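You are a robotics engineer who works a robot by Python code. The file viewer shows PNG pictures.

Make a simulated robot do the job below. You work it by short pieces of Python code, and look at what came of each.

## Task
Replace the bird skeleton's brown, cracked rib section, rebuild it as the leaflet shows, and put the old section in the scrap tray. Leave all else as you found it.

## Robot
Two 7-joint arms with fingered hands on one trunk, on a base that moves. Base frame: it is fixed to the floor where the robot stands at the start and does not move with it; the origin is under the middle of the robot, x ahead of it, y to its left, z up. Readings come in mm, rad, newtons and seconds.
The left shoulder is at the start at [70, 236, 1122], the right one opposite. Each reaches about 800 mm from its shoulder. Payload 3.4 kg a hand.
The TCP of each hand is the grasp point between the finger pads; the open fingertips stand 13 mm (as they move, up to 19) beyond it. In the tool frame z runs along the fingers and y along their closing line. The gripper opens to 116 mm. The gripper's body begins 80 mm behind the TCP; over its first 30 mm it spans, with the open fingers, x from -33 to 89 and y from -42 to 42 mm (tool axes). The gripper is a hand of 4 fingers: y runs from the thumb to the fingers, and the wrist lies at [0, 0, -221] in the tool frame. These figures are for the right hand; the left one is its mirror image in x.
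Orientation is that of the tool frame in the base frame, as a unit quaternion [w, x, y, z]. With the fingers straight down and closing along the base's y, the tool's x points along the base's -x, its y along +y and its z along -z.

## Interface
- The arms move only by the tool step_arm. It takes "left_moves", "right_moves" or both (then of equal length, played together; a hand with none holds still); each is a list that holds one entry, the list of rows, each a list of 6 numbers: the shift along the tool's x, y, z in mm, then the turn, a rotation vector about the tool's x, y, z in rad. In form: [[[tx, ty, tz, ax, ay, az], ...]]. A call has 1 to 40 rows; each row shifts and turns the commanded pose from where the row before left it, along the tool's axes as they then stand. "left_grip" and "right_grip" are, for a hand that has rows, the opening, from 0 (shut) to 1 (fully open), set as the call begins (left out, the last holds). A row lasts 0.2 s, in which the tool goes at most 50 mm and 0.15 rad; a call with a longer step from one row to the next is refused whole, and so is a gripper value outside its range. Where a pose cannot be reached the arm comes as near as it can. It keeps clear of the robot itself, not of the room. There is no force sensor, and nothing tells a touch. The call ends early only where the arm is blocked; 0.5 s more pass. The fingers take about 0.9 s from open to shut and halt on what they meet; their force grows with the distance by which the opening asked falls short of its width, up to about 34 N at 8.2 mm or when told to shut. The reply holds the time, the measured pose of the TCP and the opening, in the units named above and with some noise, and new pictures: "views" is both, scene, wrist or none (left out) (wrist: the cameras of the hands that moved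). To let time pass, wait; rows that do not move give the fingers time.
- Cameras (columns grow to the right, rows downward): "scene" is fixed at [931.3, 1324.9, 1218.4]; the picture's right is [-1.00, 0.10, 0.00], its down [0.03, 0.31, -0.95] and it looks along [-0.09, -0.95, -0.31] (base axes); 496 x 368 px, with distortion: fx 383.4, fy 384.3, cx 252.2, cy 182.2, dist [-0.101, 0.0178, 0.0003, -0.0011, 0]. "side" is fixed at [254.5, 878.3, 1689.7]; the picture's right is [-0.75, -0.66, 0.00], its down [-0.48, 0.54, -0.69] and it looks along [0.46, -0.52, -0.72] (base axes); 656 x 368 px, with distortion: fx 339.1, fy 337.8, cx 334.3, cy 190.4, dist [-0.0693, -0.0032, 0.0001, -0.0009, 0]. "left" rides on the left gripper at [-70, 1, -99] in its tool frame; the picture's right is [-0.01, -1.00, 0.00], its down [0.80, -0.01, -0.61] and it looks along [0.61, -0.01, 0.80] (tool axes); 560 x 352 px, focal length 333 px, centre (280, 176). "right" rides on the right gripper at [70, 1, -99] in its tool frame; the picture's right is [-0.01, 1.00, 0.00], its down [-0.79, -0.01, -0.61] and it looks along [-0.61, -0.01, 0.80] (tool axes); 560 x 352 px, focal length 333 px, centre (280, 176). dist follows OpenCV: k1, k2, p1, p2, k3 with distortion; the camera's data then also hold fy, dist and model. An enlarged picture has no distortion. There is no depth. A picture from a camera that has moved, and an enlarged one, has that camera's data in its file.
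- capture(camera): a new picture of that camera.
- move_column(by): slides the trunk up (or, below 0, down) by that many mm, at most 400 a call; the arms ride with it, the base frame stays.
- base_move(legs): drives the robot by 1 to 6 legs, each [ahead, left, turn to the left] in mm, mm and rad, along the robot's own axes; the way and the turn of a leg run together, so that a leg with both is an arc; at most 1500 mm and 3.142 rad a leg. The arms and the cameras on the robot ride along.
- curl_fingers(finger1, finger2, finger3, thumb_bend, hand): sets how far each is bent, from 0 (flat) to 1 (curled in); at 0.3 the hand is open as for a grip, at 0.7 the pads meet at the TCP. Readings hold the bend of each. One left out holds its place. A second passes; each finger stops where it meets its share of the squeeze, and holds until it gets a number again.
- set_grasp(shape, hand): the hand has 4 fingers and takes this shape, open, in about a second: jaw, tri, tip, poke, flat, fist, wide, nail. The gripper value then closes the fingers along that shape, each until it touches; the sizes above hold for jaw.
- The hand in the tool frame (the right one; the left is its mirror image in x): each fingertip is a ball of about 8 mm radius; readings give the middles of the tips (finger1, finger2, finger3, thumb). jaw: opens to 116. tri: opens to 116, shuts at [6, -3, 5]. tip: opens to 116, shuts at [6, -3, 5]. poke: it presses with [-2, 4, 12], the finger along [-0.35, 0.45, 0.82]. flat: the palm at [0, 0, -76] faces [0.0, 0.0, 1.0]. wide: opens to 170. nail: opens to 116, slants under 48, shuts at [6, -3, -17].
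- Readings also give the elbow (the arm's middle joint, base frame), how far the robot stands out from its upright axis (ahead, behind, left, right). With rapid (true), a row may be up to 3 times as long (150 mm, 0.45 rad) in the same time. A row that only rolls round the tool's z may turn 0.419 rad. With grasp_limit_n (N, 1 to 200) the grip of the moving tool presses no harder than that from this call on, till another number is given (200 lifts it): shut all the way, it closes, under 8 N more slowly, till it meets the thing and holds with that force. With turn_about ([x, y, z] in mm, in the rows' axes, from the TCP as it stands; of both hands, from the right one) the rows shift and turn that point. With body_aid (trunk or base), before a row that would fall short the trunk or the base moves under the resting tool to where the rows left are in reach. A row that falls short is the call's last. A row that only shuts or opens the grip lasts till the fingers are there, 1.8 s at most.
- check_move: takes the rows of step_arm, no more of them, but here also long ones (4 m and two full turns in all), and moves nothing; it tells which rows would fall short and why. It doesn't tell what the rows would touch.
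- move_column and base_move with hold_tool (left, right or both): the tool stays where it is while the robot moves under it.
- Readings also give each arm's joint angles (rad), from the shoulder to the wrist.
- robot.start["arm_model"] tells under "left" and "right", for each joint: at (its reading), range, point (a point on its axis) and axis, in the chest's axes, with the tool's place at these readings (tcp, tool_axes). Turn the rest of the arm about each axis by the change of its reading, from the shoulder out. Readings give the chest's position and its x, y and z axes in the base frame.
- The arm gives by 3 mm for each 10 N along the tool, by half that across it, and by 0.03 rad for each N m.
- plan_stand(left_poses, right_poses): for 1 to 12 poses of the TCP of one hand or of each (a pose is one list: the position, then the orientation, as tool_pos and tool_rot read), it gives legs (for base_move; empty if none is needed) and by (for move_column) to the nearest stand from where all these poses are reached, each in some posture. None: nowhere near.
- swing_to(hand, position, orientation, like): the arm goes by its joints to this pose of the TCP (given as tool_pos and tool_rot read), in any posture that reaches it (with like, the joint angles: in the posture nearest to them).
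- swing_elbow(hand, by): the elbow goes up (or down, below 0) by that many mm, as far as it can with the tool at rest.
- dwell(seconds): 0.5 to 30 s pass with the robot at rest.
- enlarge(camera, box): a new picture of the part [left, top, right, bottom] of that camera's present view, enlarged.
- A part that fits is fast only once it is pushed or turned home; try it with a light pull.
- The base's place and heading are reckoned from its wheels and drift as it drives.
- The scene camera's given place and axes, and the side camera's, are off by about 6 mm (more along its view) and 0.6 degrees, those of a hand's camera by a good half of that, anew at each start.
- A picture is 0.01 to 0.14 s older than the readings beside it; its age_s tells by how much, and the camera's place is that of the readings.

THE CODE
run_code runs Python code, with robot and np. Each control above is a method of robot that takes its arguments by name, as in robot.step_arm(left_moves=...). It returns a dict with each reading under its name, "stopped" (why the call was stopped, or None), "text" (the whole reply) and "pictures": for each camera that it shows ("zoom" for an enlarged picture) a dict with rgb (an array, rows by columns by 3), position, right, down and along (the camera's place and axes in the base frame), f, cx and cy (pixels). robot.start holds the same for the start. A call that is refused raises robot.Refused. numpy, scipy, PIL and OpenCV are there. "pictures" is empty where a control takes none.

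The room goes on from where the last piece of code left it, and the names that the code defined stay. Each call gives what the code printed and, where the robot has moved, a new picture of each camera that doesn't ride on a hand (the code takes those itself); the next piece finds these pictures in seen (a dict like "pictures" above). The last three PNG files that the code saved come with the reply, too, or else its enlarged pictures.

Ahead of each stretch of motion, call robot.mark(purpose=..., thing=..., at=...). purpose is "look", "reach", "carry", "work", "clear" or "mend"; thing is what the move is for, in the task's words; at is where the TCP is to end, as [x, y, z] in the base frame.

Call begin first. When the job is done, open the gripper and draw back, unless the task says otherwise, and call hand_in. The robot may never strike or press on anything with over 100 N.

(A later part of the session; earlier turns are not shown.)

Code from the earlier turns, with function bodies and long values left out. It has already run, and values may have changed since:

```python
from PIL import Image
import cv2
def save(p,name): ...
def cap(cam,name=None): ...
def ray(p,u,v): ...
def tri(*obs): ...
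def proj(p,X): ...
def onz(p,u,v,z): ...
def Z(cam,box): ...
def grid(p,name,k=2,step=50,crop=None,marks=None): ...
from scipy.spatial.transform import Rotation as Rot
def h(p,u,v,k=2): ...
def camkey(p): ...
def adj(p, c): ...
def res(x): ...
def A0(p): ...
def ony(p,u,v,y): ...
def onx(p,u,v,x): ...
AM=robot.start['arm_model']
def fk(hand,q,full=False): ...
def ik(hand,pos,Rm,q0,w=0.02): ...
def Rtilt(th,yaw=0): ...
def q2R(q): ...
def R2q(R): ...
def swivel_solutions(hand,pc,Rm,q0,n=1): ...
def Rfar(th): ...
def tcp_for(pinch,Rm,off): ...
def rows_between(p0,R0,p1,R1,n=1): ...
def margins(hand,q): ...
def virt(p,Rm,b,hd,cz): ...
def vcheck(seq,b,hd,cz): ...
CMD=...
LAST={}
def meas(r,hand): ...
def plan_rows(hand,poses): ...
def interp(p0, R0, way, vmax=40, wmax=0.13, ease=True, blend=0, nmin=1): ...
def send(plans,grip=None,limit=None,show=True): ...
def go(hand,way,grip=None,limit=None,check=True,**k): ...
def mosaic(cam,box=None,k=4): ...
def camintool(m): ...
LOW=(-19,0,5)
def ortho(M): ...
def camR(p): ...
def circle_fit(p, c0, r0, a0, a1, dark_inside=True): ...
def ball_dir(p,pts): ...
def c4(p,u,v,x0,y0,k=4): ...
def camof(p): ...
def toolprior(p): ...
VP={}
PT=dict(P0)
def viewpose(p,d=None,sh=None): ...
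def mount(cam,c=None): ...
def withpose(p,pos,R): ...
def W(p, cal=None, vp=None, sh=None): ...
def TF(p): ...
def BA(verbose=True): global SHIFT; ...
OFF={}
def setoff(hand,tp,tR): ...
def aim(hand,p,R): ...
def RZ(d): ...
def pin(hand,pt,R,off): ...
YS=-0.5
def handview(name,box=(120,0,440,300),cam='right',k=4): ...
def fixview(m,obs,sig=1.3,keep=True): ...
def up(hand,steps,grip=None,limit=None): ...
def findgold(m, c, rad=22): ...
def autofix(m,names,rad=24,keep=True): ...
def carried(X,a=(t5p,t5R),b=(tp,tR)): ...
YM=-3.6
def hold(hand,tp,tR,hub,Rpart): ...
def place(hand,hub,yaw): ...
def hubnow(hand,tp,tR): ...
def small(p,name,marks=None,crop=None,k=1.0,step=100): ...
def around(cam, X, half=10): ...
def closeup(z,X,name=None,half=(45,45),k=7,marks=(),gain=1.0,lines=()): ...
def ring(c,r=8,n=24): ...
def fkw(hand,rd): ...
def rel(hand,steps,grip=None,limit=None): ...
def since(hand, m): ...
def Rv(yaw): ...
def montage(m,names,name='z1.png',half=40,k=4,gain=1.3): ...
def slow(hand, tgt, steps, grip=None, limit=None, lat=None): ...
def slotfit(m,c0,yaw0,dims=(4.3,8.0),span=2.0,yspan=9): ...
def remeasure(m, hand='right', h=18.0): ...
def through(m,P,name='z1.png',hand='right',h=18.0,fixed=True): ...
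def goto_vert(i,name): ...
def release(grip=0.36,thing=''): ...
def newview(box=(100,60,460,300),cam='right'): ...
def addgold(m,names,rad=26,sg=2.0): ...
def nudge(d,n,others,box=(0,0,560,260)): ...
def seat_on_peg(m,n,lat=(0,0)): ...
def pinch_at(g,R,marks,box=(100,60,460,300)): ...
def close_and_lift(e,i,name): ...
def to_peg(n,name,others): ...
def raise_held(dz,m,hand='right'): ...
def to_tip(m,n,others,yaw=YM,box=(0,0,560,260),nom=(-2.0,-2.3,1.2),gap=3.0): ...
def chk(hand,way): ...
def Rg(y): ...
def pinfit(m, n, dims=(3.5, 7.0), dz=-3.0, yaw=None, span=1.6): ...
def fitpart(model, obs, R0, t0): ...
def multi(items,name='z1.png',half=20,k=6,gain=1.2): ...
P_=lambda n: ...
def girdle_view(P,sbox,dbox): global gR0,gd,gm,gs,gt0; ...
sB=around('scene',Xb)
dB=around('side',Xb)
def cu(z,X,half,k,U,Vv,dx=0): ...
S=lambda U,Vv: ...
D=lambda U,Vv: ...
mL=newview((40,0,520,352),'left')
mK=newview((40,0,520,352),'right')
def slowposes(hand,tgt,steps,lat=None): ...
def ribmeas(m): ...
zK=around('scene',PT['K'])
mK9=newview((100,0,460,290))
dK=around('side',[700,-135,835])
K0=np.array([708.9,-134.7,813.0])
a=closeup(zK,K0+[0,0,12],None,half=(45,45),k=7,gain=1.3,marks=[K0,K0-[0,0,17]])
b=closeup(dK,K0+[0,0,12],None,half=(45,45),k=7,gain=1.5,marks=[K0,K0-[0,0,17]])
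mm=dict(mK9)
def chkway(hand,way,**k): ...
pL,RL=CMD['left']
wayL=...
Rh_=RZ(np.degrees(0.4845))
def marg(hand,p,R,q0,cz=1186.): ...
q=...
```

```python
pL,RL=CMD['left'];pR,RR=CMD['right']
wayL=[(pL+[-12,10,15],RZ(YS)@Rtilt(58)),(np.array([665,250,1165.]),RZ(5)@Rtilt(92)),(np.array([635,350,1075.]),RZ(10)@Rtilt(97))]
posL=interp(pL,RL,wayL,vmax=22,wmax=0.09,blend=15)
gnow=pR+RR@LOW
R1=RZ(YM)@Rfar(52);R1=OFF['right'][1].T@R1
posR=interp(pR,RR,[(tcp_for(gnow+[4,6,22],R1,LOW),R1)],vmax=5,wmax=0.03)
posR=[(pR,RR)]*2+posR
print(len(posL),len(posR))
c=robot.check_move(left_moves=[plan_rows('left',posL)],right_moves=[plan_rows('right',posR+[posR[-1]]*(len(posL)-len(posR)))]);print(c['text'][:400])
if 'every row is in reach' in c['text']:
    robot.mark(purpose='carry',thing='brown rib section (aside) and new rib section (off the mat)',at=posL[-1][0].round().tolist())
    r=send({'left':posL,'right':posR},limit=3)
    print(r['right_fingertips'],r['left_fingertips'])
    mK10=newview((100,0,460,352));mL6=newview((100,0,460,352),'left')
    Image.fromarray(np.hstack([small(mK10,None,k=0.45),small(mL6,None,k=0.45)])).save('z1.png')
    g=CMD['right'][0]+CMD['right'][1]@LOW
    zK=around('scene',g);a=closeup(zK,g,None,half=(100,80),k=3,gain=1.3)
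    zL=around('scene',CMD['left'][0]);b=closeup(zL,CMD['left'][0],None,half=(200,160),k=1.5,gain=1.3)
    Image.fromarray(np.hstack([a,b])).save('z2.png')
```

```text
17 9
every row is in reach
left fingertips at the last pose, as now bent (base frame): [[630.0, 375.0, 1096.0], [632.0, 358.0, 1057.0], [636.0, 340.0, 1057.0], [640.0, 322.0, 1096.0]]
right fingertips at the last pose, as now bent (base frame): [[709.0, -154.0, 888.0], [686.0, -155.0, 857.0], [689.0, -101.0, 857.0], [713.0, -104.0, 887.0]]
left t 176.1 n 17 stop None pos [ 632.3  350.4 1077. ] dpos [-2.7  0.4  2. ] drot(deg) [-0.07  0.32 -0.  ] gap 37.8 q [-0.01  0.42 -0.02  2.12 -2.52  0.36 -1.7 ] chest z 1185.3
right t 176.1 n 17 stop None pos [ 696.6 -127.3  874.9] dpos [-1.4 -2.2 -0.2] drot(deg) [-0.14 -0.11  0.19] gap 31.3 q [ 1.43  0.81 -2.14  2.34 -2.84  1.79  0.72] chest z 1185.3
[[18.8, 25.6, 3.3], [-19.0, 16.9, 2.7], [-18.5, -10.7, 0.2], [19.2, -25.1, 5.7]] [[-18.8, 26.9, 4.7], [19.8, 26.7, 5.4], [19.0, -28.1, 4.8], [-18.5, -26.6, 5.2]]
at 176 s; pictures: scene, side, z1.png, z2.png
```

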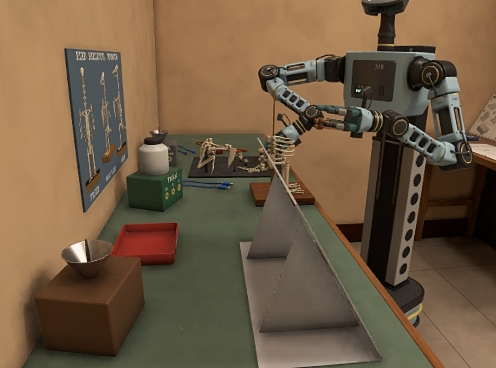

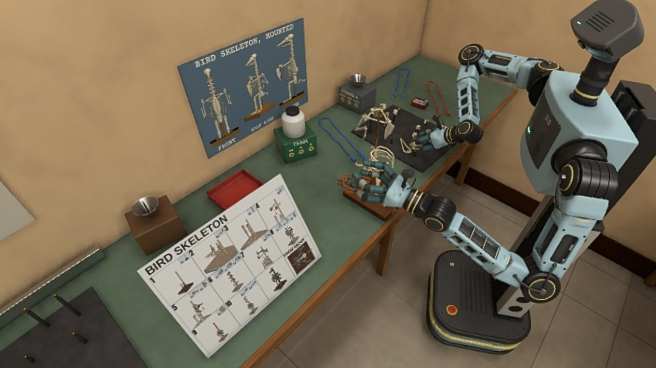

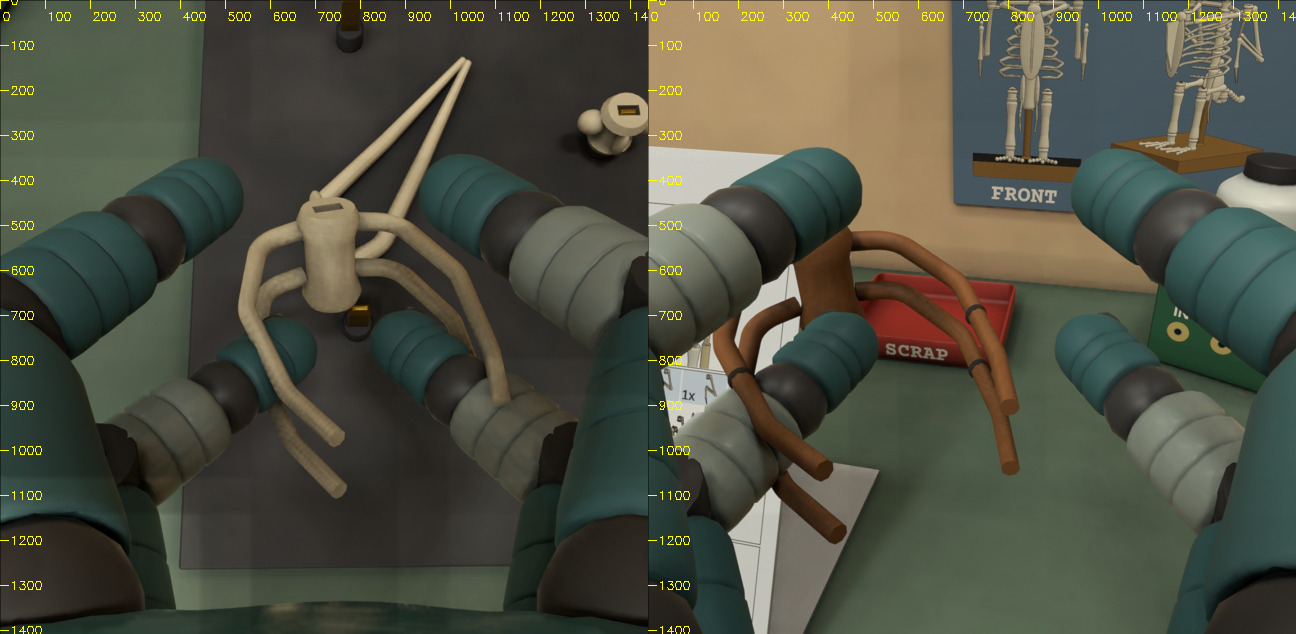

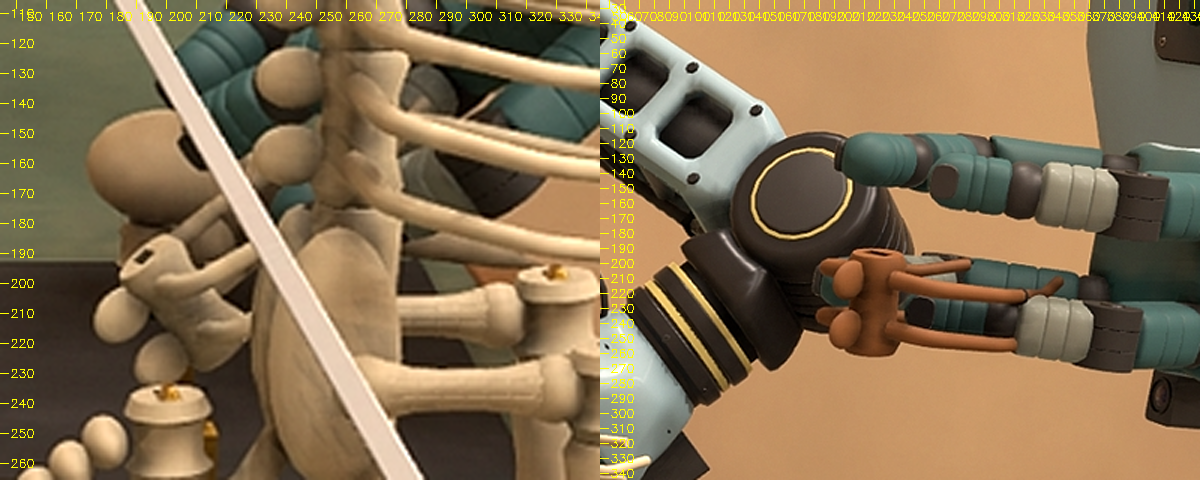

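```python
for p in (sB,dB,mL,mK): print(p['rgb'].shape,p.get('view'),camof(p))
a=closeup(sB,[705,141,995],None,half=(110,60),k=6,gain=1.4)
b=closeup(dB,[705,141,995],None,half=(110,75),k=6,gain=1.4)
Image.fromarray(a).save('z1.png');Image.fromarray(b).save('z2.png')
mm=dict(mK10);mm['rgb']=(mK10['rgb']*1.5).clip(0,255).astype(np.uint8)
small(mm,'z3.png',crop=(400,380,1250,1150),k=1.3,step=50)
```

```text
(369, 496, 3) None scene
(373, 656, 3) None side
(1408, 1920, 3) v63 left
(1408, 1920, 3) v64 right
at 176 s; pictures: z1.png, z2.png, z3.png
```

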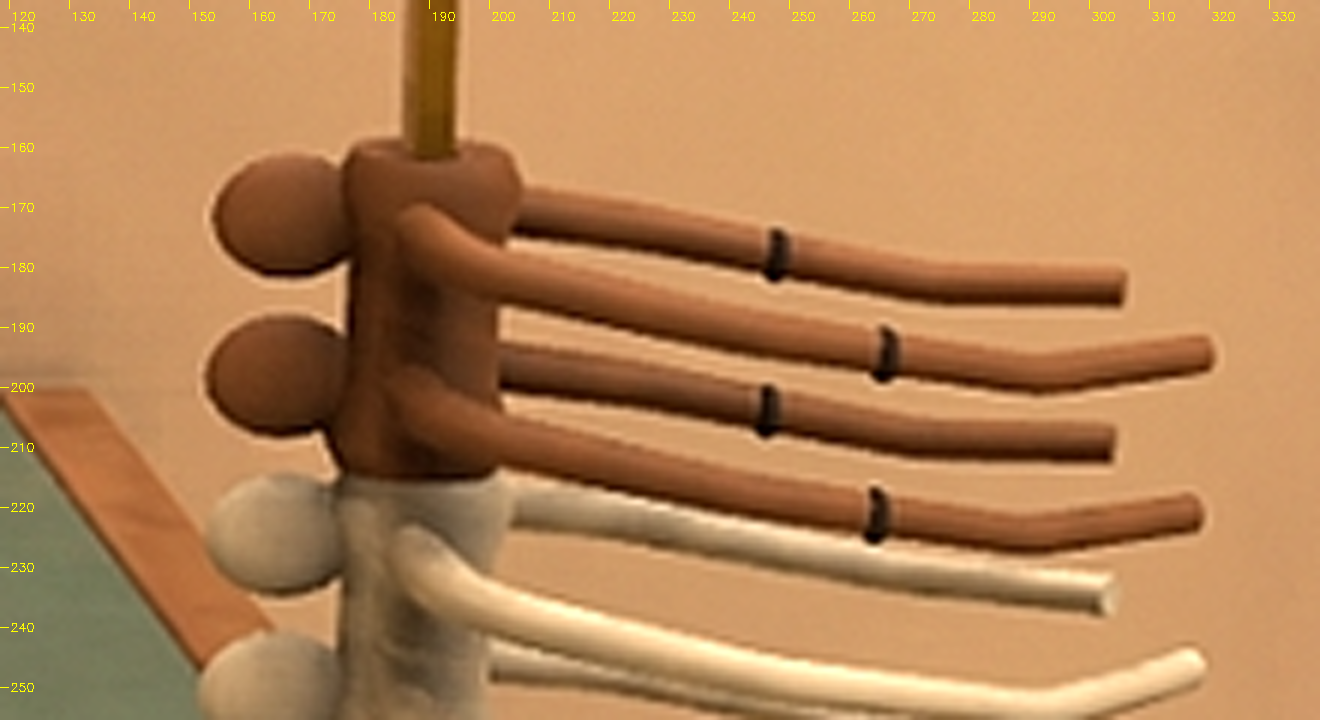

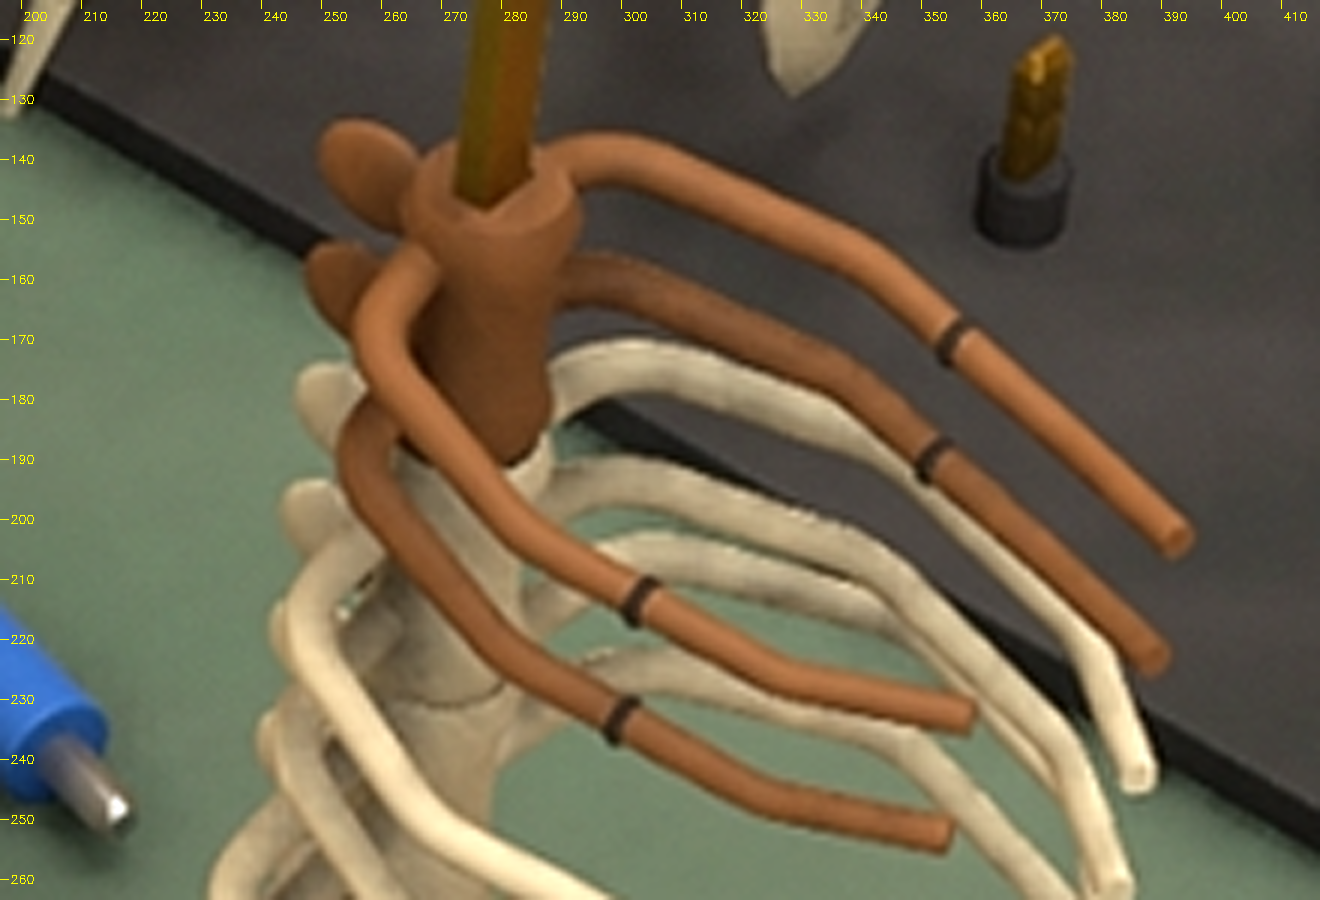

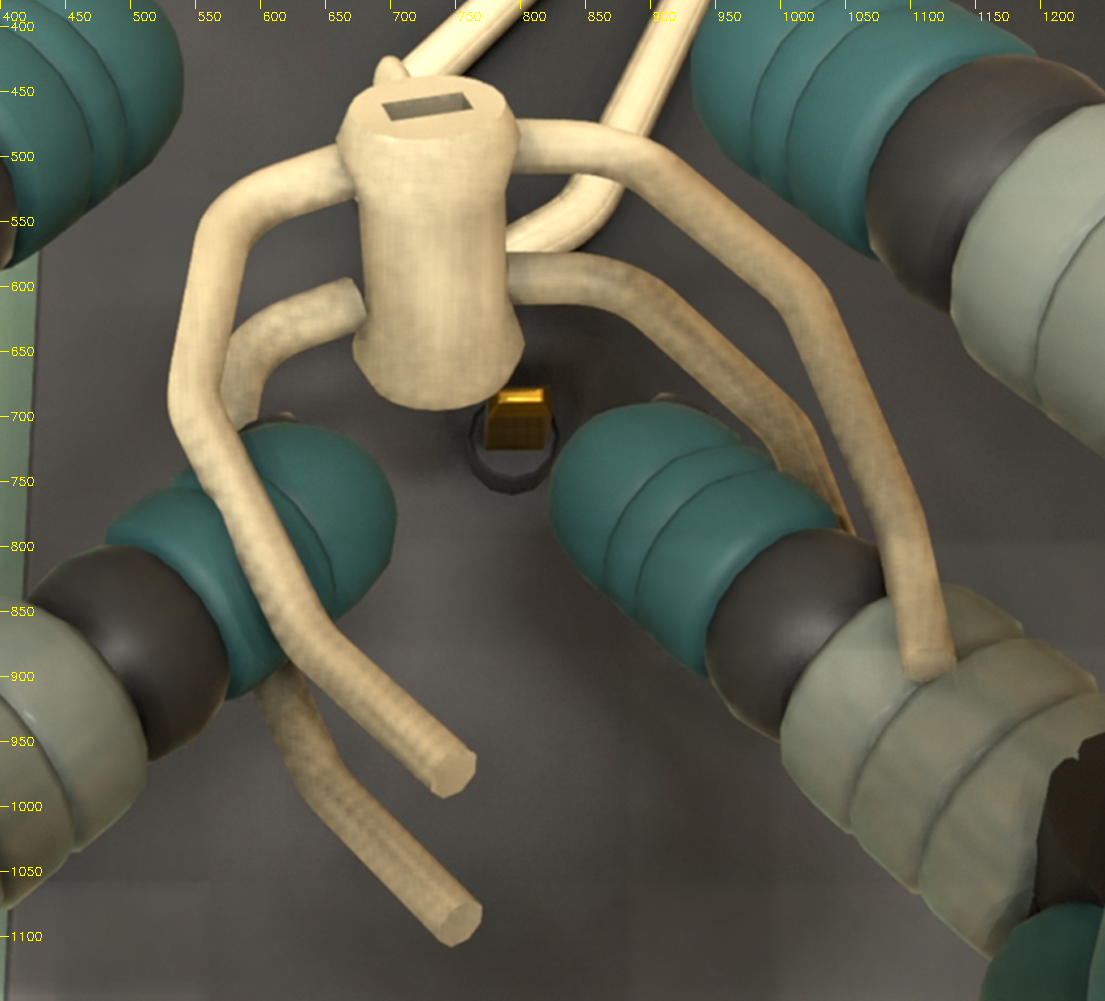

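```python
Hb=np.array([727.1,140.6,986.0])
for nm,(a_,b_) in dict(UL=((320.5,194),(358,233)),UR=((306,183.3),(392.5,203)),LL=((318.5,220.7),(354.5,252.5)),LR=((304,209.3),(388.5,223)),cUL=((266.5,194.3),(303,213.3)),cUR=((248,178),(355,170)),cLL=((264.5,221),(300,233.3)),cLR=((246.3,204),(351.7,190)),kUL=((293,197.7),(326,227)),kUR=((274,182.7),(377,190)),blU=((165.5,171.3),(257.5,142))).items():
    X,e=tri((W(sB),*a_),(W(dB),*b_));print(nm,(RZ(-YS)@(X-Hb)).round(1),e)
r=robot.dwell(seconds=2);LAST['right']=r;LAST['left']=r
print(r['right_fingertips'],r['left_fingertips'],r['right_bend'],r['left_bend'])
mK11=newview((100,0,460,352));mL7=newview((100,0,460,352),'left')
def blend2(a,b):
    g=lambda m:cv2.cvtColor(m['rgb'],cv2.COLOR_RGB2GRAY).astype(np.float32)
    return (np.dstack([g(a),g(b),g(b)])*1.5).clip(0,255).astype(np.uint8)
Image.fromarray(np.hstack([blend2(mK10,mK11)[380:1200,480:1180],blend2(mL6,mL7)[440:1260,140:840]])).save('z1.png')
```

```text
UL [-66.4  16.5  13.1] [0.5 0.5]
UR [-66.  -16.1  12.9] [0.5 0.5]
LL [-66.   16.2  -1. ] [0.6 0.6]
LR [-65.6 -16.1  -1.2] [0.4 0.4]
cUL [-36.2  24.2  14.5] [0.5 0.5]
cUR [-35.9 -23.9  14.6] [0.5 0.5]
cLL [-35.8  24.1   0.5] [0.4 0.4]
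cLR [-35.6 -24.1   0.4] [0.4 0.4]
kUL [-50.5  23.   12.4] [0.5 0.5]
kUR [-51.  -22.9  11.1] [0.9 0.9]
blU [12.8  0.1 22.5] [0.4 0.4]
[[18.8, 25.6, 3.3], [-18.7, 19.3, 5.9], [-19.2, -10.2, -0.3], [19.2, -25.1, 5.7]] [[-18.8, 26.9, 4.7], [19.1, 28.2, 5.5], [19.0, -28.1, 4.8], [-18.5, -26.6, 5.2]] [0.58, 0.62, 0.7, 0.58] [0.57, 0.56, 0.56, 0.57]
at 178 s; pictures: scene, side, z1.png
```

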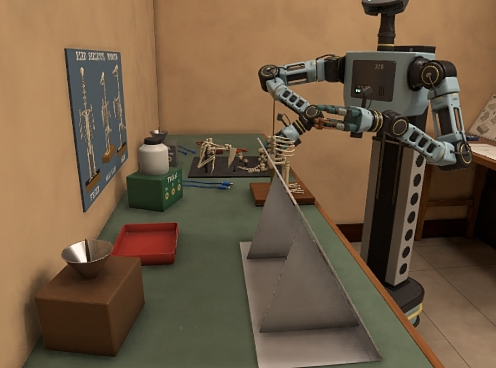

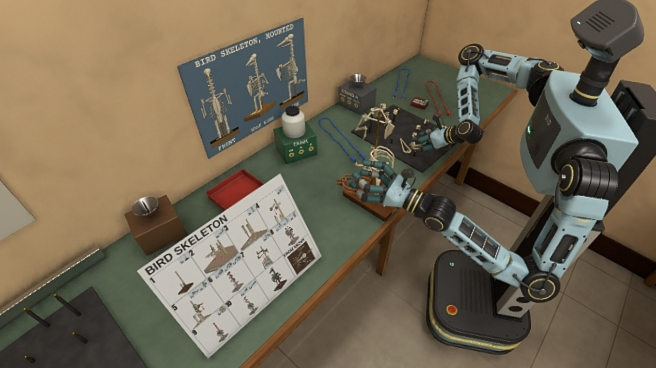

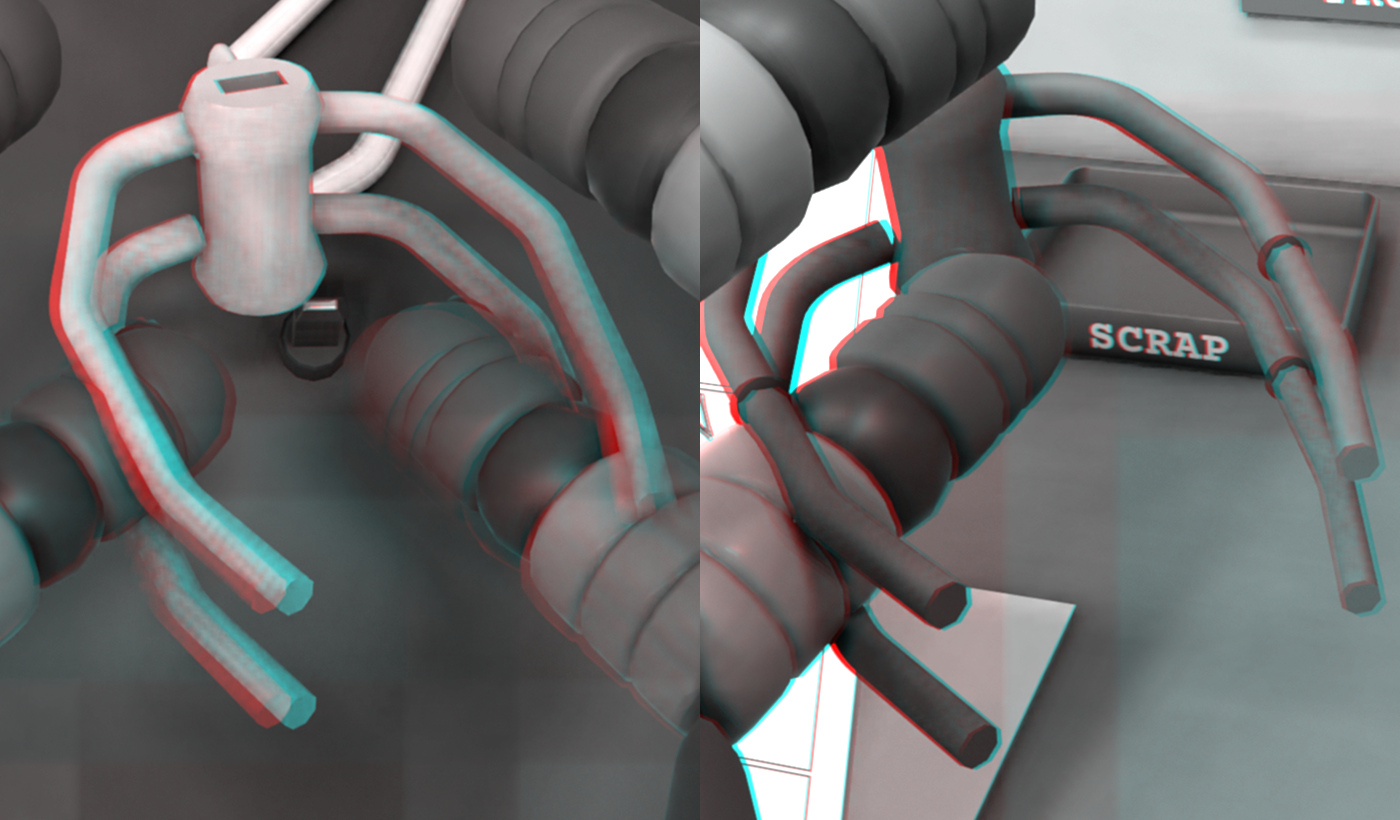

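```python
RM=dict(top=np.array([0,0,27.8]),UL=np.array([-66.2,16.2,13.0]),UR=np.array([-66.2,-16.2,13.0]),LL=np.array([-66.0,16.2,-1.0]),LR=np.array([-66.0,-16.2,-1.0]),blU=np.array([12.8,0,22.5]),blL=np.array([12.8,0,8.5]),bot=np.zeros(3))
RIB=np.array([[0.5,7,21.8],[-1,16,20.2],[-22,25,16.6],[-51,23,12.2],[-66.2,16.2,13.0]])
def ribpts():
    out=[]
    for s in(1,-1):
        for dz in(0,-14):
            for a,b in zip(RIB[:-1],RIB[1:]):
                for f in np.linspace(0,1,6): out.append((a+(b-a)*f)*[1,s,1]+[0,0,dz])
    for z in(0,27.8):
        for a in np.arange(0,6.28,.5): out.append([6.3*np.cos(a),6.3*np.sin(a),z])
    return np.array(out)
tp,tR=autofix(mK11,['K','F'],rad=22,keep=False)
sK=around('scene',[715,-120,845]);dK=around('side',[715,-120,845])
Ry=lambda d:Rot.from_euler('y',d,degrees=True).as_matrix()
R0=RZ(15)@Ry(40)
Rp,hb=fitpart(RM,[('top',mK11,733,461),('UL',mK11,774,974),('LL',mK11,779,1086),('UR',mK11,1132,883)],R0,np.array([708,-122,832.]))
print('in tool: hub bottom',tR.T@(hb-tp),'\n',tR.T@Rp,'\nworld axes\n',Rp)
P=hb+ribpts()@Rp.T
a=small(mK11,None,marks=[proj(W(mK11),x) for x in P],crop=(480,380,1200,1150),k=0.8)
b=closeup(sK,hb+[0,0,10],None,half=(50,51),k=6,gain=1.3,marks=[hb+Rp@RM[n] for n in RM])
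Image.fromarray(np.hstack([a[:612],b[:612]])).save('z1.png')
for n in RM: print(n,(hb+Rp@RM[n]).round(1))
print('tips',[(tp+tR@np.array(t)).round(1) for t in r['right_fingertips']])
```

```text
[('K', 798.3, 681.6)]
view v79 dev [2.93 1.57 0.28] [ 0.01 -0.02  0.01] res px [-0.5 -0.6] 
   true-cmd [ 1.3  -0.81  0.53] [-0.13 -0.16  0.31]
res [-0.3  0.1 -0.5 -0.   0.4 -0.5  0.3  0.4] t [ 710.2  -127.7   831.57] rot [ 3.85 40.76 12.34]
in tool: hub bottom [-28.04   1.25  35.65] 
 [[-0.06 -0.04  1.  ]
 [-0.26 -0.96 -0.06]
 [ 0.96 -0.27  0.05]] 
world axes
 [[ 0.74 -0.17  0.65]
 [ 0.22  0.98  0.01]
 [-0.64  0.13  0.76]]
top [ 728.4 -127.4  852.6]
UL [ 667.1 -126.2  886. ]
UR [ 672.8 -157.8  881.6]
LL [ 658.1 -126.3  875.2]
LR [ 663.7 -158.   870.9]
blU [ 734.3 -124.6  840.4]
blL [ 725.2 -124.8  829.8]
bot [ 710.2 -127.7  831.6]
tips [array([ 711.8, -152.4,  888.3]), array([ 691.3, -144.7,  857.1]), array([ 688. , -114.9,  860.6]), array([ 717.2, -101.9,  887.3])]
at 178 s; pictures: z1.png
```

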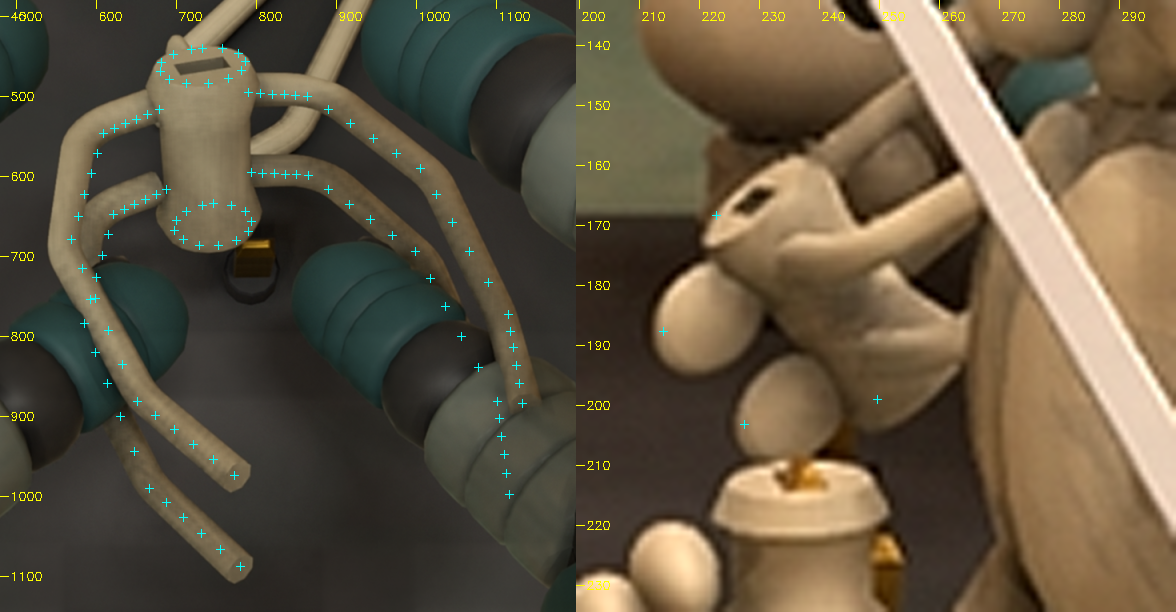

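```python
PT['K']=np.array([708.9,-134.7,813.0]);VP[mK11['view']]=np.zeros(6)
w=W(mK11);print('K pred',proj(w,PT['K']),'F pred',proj(w,PT['F']),'scene K',proj(W(sK),PT['K']),'E',proj(w,PT['E']))
tp,tR=autofix(mK11,['K','E'],rad=40,keep=False)
Rp,hb=fitpart(RM,[('top',mK11,733,461),('UL',mK11,774,974),('LL',mK11,779,1086),('UR',mK11,1132,883),('top',sK,229.3,165.7),('blU',sK,221.3,185.5),('blL',sK,234.5,200.3)],Rp,hb)
for n in RM: print(n,(hb+Rp@RM[n]).round(1))
tips=[(tp+tR@np.array(t)) for t in r['right_fingertips']]
print('tips',np.round(tips,1),'in part',np.round([Rp.T@(t-hb) for t in tips],1))
# rib line from the hand picture, on the plane of the upper ribs
def onplane(m,u,v,P,n):
    o,d=ray(W(m),u,v);return o+d*((P-o)@n)/(d@n)
nrm=Rp@np.array([-0.137,0,1.0]);P0_=hb+Rp@RM['UL']
for uv in [(815,492),(895,495),(1030,600),(1105,770),(655,512),(575,540),(558,690),(630,865)]:
    print(uv,(Rp.T@(onplane(mK11,*uv,P0_,nrm)-hb)).round(1))
# finger3's last link from the picture
Pm=hb+Rp@(RM['UL']-[0,0,7]);A_=onplane(mK11,645,765,Pm,nrm);B_=onplane(mK11,503,880,Pm,nrm);ax=(A_-B_)/np.linalg.norm(A_-B_)
print('finger3 tip',A_,'joint',B_,'axis',ax,'in part',Rp.T@(A_-hb),Rp.T@ax)
small(mK11,'z1.png',marks=[proj(W(mK11),PT[n]) for n in 'KEF']+[proj(W(mK11),PT['jawtip2'])],k=0.6)
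```

```text
K pred [781.71 682.86] F pred [772.35 -18.23] scene K [249.31 223.6 ] E [1384.51  243.11]
[('K', 803.7, 685.5), ('E', 1394.5, 248.2)]
view v79 dev [0.07 2.82 1.73] [-0.01 -0.02 -0.07] res px [-3.1 -0.3  1.8  0.2] 
   true-cmd [-1.57  0.45  1.97] [-0.16 -0.17  0.24]
res [-1.1  1.1 -0.9 -0.7 -0.4  0.9  2.   0.4 -1.4  0.3 -2.3 -0.1 -1.5  0.6] t [ 706.64 -126.14  833.77] rot [ 4.34 41.44 12.26]
top [ 725.1 -126.   854.6]
UL [ 664.3 -124.8  888.7]
UR [ 669.7 -156.4  884.1]
LL [ 655.1 -124.9  878.1]
LR [ 660.6 -156.5  873.5]
blU [ 730.9 -123.2  842.3]
blL [ 721.6 -123.3  831.8]
bot [ 706.6 -126.1  833.8]
tips [[ 708.9 -151.1  889.8]
 [ 688.4 -143.4  858.6]
 [ 685.1 -113.7  862.1]
 [ 714.3 -100.7  888.8]] in part [[-40.1 -16.8  43.3]
 [-33.2 -10.3   6.4]
 [-31.3  19.8   7. ]
 [-24.4  31.4  46.4]]
(815, 492) [  0.2 -10.3  22.1]
(895, 495) [ -3.4 -19.2  21.6]
(1030, 600) [-27.2 -25.3  18.3]
(1105, 770) [-53.1 -20.4  14.8]
(655, 512) [ 1.9  9.3 22.3]
(575, 540) [-0.9 19.5 21.9]
(558, 690) [-26.6  26.4  18.4]
(630, 865) [-51.6  24.7  15. ]
finger3 tip [ 687.39 -114.32  865.1 ] joint [ 675.55 -100.83  873.48] axis [ 0.6  -0.68 -0.42] in part [-31.74  19.22  10.72] [ 0.56 -0.82  0.08]
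at 178 s; pictures: z1.png
```

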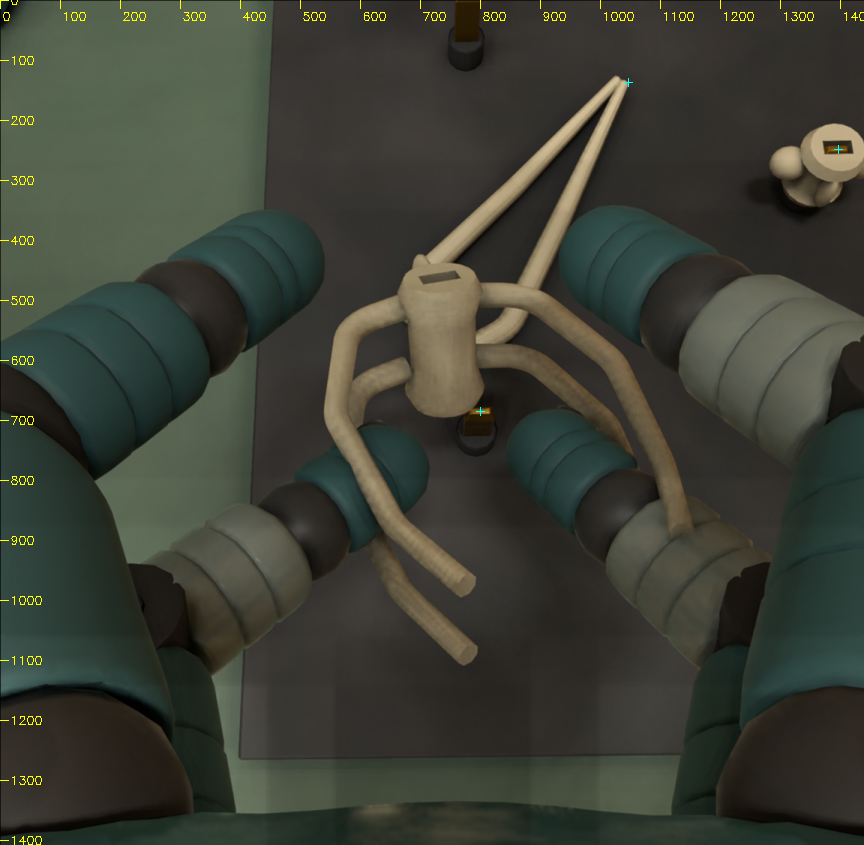

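```python
Rin,oin=tR.T@Rp,tR.T@(hb-tp)
robot.mark(purpose='mend',thing='new rib section (set it down to grip it anew)',at=(CMD['right'][0]+[2,6,-38]).round().tolist())
r=robot.curl_fingers(finger2=0.615,finger3=0.695,hand='right');LAST['right']=r;print(r['right_fingertips'],r['right_bend'],r['stopped'])
m=newview((100,0,460,352));
Image.fromarray(blend2(mK11,m)[380:1200,480:1180]).save('z1.png')
chk('right',[(CMD['right'][0]+[1.9,5.8,-20],CMD['right'][1]),(CMD['right'][0]+[1.9,5.8,-38],CMD['right'][1]),(CMD['right'][0]+[-14,24,-38],CMD['right'][1]),(CMD['right'][0]+[-40,24,-10],CMD['right'][1])])
mK12=m
```

```text
[[18.8, 25.6, 3.3], [-19.3, 17.8, 4.6], [-19.2, -10.2, -0.3], [19.2, -25.1, 5.7]] [0.58, 0.63, 0.7, 0.58] None
every row is in reach
at 179 s; pictures: scene, side, z1.png
```

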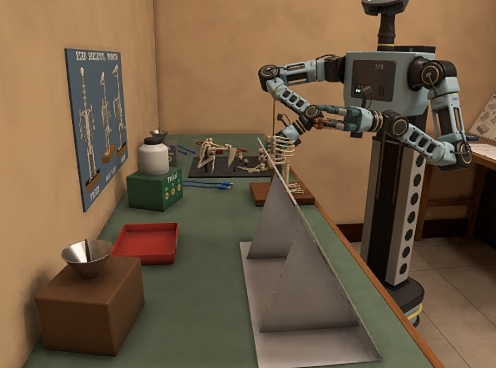

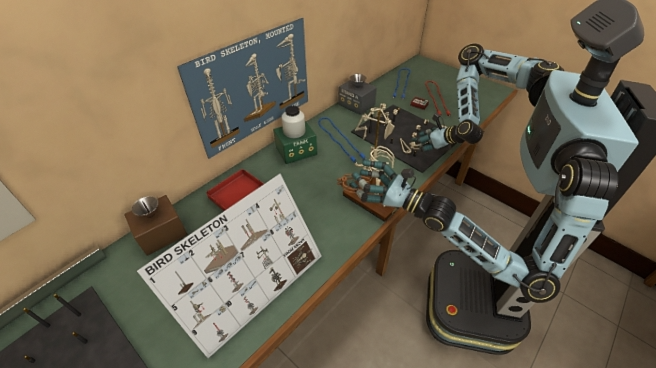

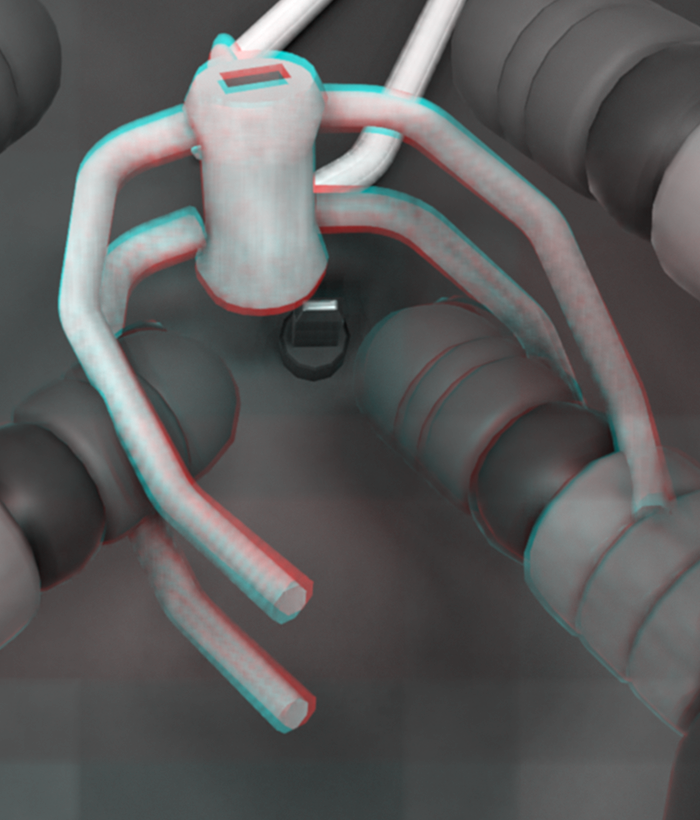

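```python
p,R=CMD['right']
r=slow('right',(p+[1.5,5.8,-37],R),[2,5,8,8,7,4,2,1],lat=[1,2,2,1,0,0,0,0]);print(r['right_fingertips'])
mK13=newview((100,0,460,352));tp,tR=autofix(mK13,['K','E'],rad=40,keep=False)
sK=around('scene',[715,-120,815]);dK=around('side',[715,-120,815])
small(mK13,'z1.png',marks=[proj(W(mK13),PT[n]) for n in 'KEF'],k=0.6)
Image.fromarray(np.hstack([closeup(sK,[715,-125,810],None,half=(100,70),k=3,gain=1.3,marks=[PT[n] for n in 'KBE']),closeup(dK,[715,-125,810],None,half=(100,70),k=3,gain=1.5,marks=[PT[n] for n in 'KFE'])])).save('z2.png')
```

```text
right t 181.1 n 8 stop None pos [ 695.4 -123.   838.5] dpos [-4.1 -3.7  0.4] drot(deg) [-0.09 -0.26  0.34] gap 35.6 q [ 1.38  0.72 -2.21  2.23 -2.88  1.74  0.81] chest z 1187.0
[[18.8, 25.6, 3.3], [-19.3, 17.8, 4.6], [-19.2, -10.2, -0.3], [19.2, -25.1, 5.7]]
[('K', 850.0, 594.2)]
view v82 dev [1.29 2.62 0.19] [ 0.01 -0.01  0.01] res px [-0.5 -0.4] 
   true-cmd [-3.   -1.58  0.11] [-0.13 -0.2   0.33]
at 181 s; pictures: scene, side, z1.png, z2.png
```

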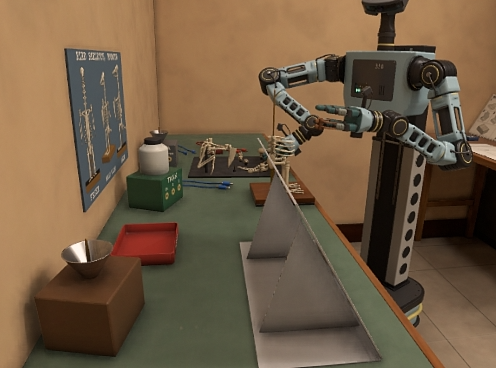

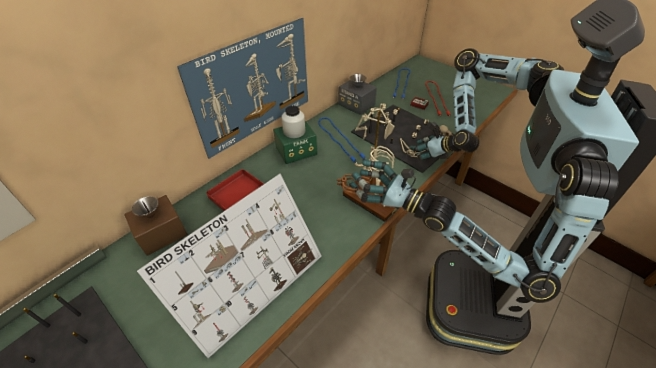

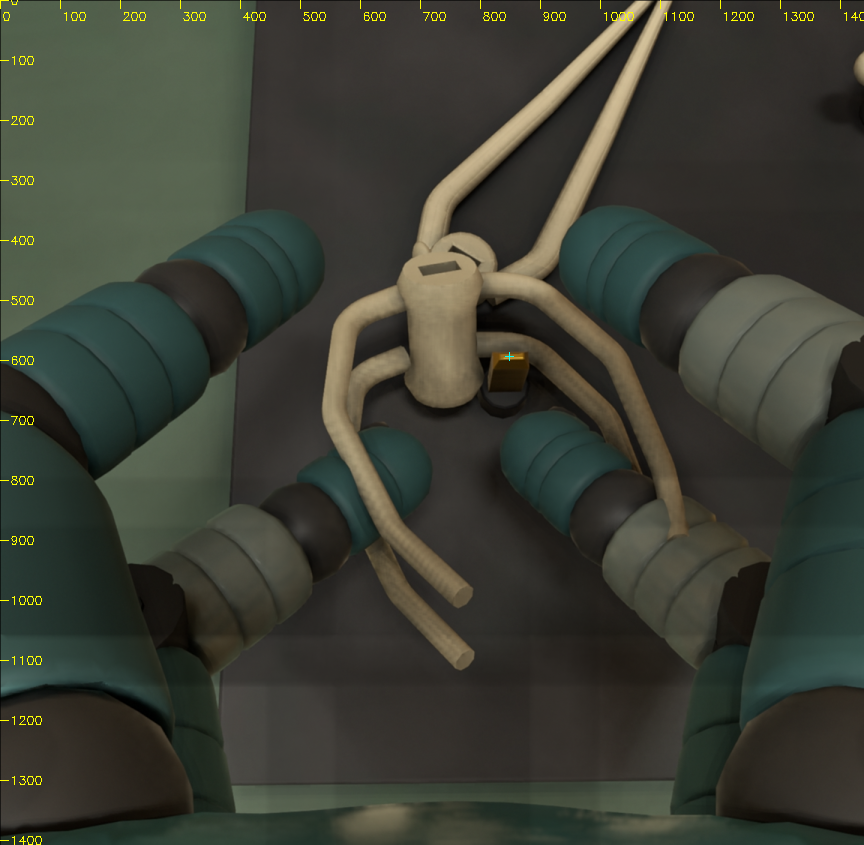

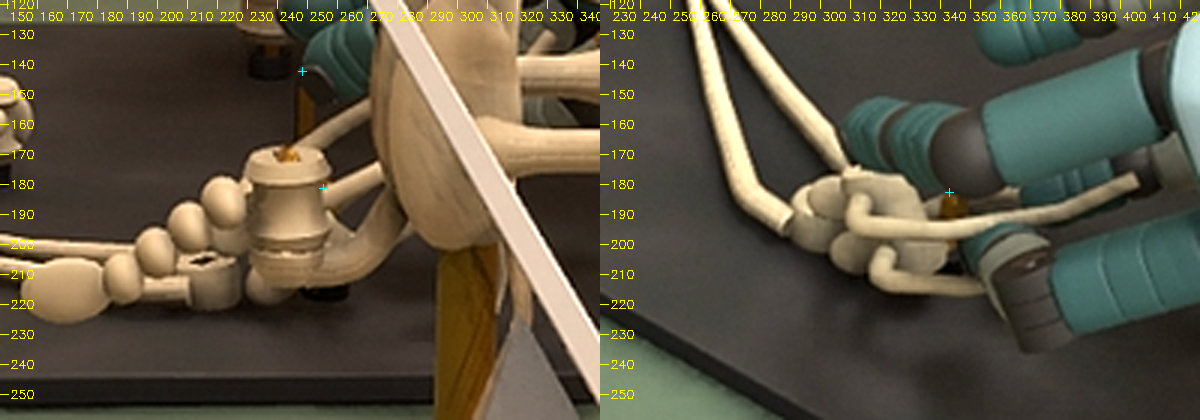

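```python
robot.mark(purpose='mend',thing='new rib section (draw the finger out from between its ribs)',at=(CMD['right'][0]+[-14,16,-1]).round().tolist())
u=np.array([-0.68,0.73,-0.08])
r=rel('right',[u*0.8]*14);print(r['right_fingertips'])
mK14=newview((100,0,460,352));tp,tR=autofix(mK14,['K','E'],rad=60,keep=False)
sK=around('scene',[715,-120,815]);dK=around('side',[715,-120,815])
small(mK14,'z1.png',marks=[proj(W(mK14),PT[n]) for n in 'KEF'],k=0.6)
Image.fromarray(np.hstack([closeup(sK,[715,-125,810],None,half=(100,70),k=3,gain=1.3,marks=[PT[n] for n in 'KBE']),closeup(dK,[715,-125,810],None,half=(100,70),k=3,gain=1.5,marks=[PT[n] for n in 'KFE'])])).save('z2.png')
```

```text
right t 184.0 n 14 stop None pos [ 691.1 -117.2  838.1] dpos [-0.8 -6.1  0.9] drot(deg) [-0.46 -0.46  0.04] gap 35.6 q [ 1.36  0.69 -2.2   2.22 -2.87  1.77  0.81] chest z 1186.4
[[18.8, 25.6, 3.3], [-18.2, 20.9, 5.0], [-19.2, -6.9, -1.3], [19.2, -25.1, 5.7]]
[('K', 891.9, 555.3)]
view v83 dev [0.78 1.73 0.09] [ 0.01 -0.    0.01] res px [-0.5 -0.2] 
   true-cmd [ 0.3  -4.25  0.58] [-0.43 -0.41  0.13]
at 184 s; pictures: scene, side, z1.png, z2.png
```

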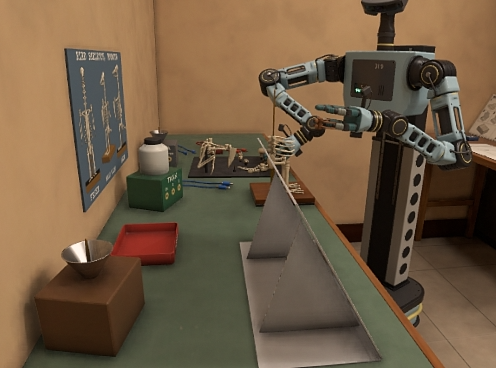

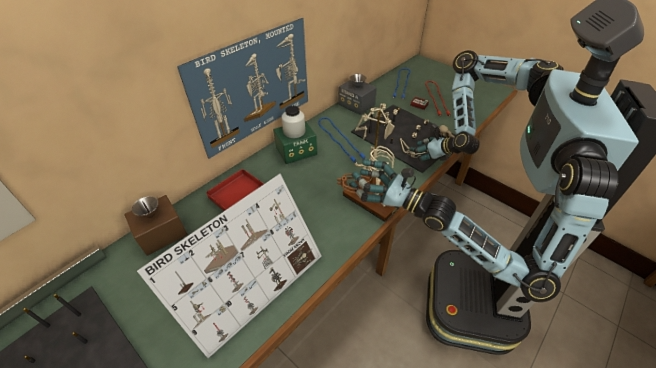

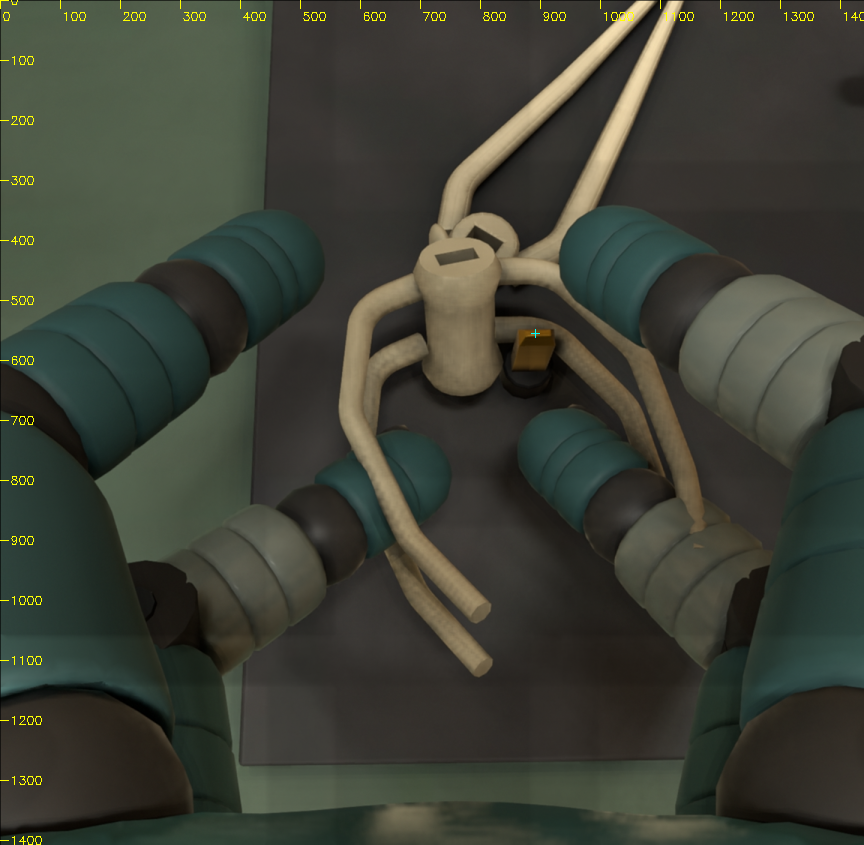

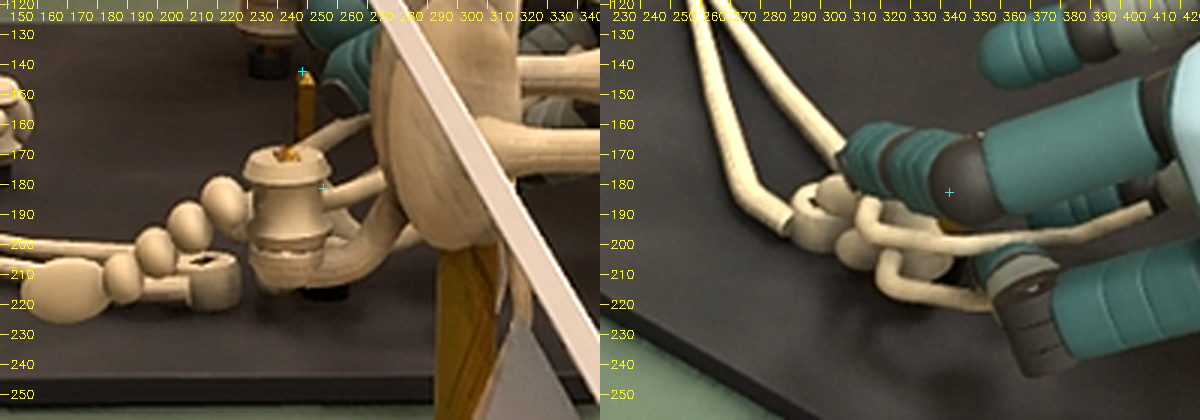

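```python
r=robot.curl_fingers(finger2=0.53,hand='right');LAST['right']=r;print(r['right_fingertips'],r['right_bend'],r['stopped'],r['right_tool_pos'])
mK15=newview((100,0,460,352));tp,tR=autofix(mK15,['K','E'],rad=60,keep=False)
sK=around('scene',[715,-120,815]);dK=around('side',[715,-120,815])
small(mK15,'z1.png',marks=[proj(W(mK15),PT[n]) for n in 'KEF'],k=0.6)
Image.fromarray(np.hstack([closeup(sK,[715,-125,810],None,half=(100,70),k=3,gain=1.3,marks=[PT[n] for n in 'KBE']),closeup(dK,[715,-125,810],None,half=(100,70),k=3,gain=1.5,marks=[PT[n] for n in 'KFE'])])).save('z2.png')
```

```text
[[18.8, 25.6, 3.3], [-18.6, 23.6, 4.2], [-18.5, -4.7, -2.7], [19.2, -25.1, 5.7]] [0.58, 0.59, 0.73, 0.58] None [691.2, -116.9, 837.7]
[('K', 897.2, 550.5)]
view v84 dev [0.7  1.17 0.09] [ 0.01 -0.    0.01] res px [-0.4 -0.2] 
   true-cmd [-0.07 -3.71  0.14] [-0.31 -0.37  0.19]
at 185 s; pictures: scene, side, z1.png, z2.png
```

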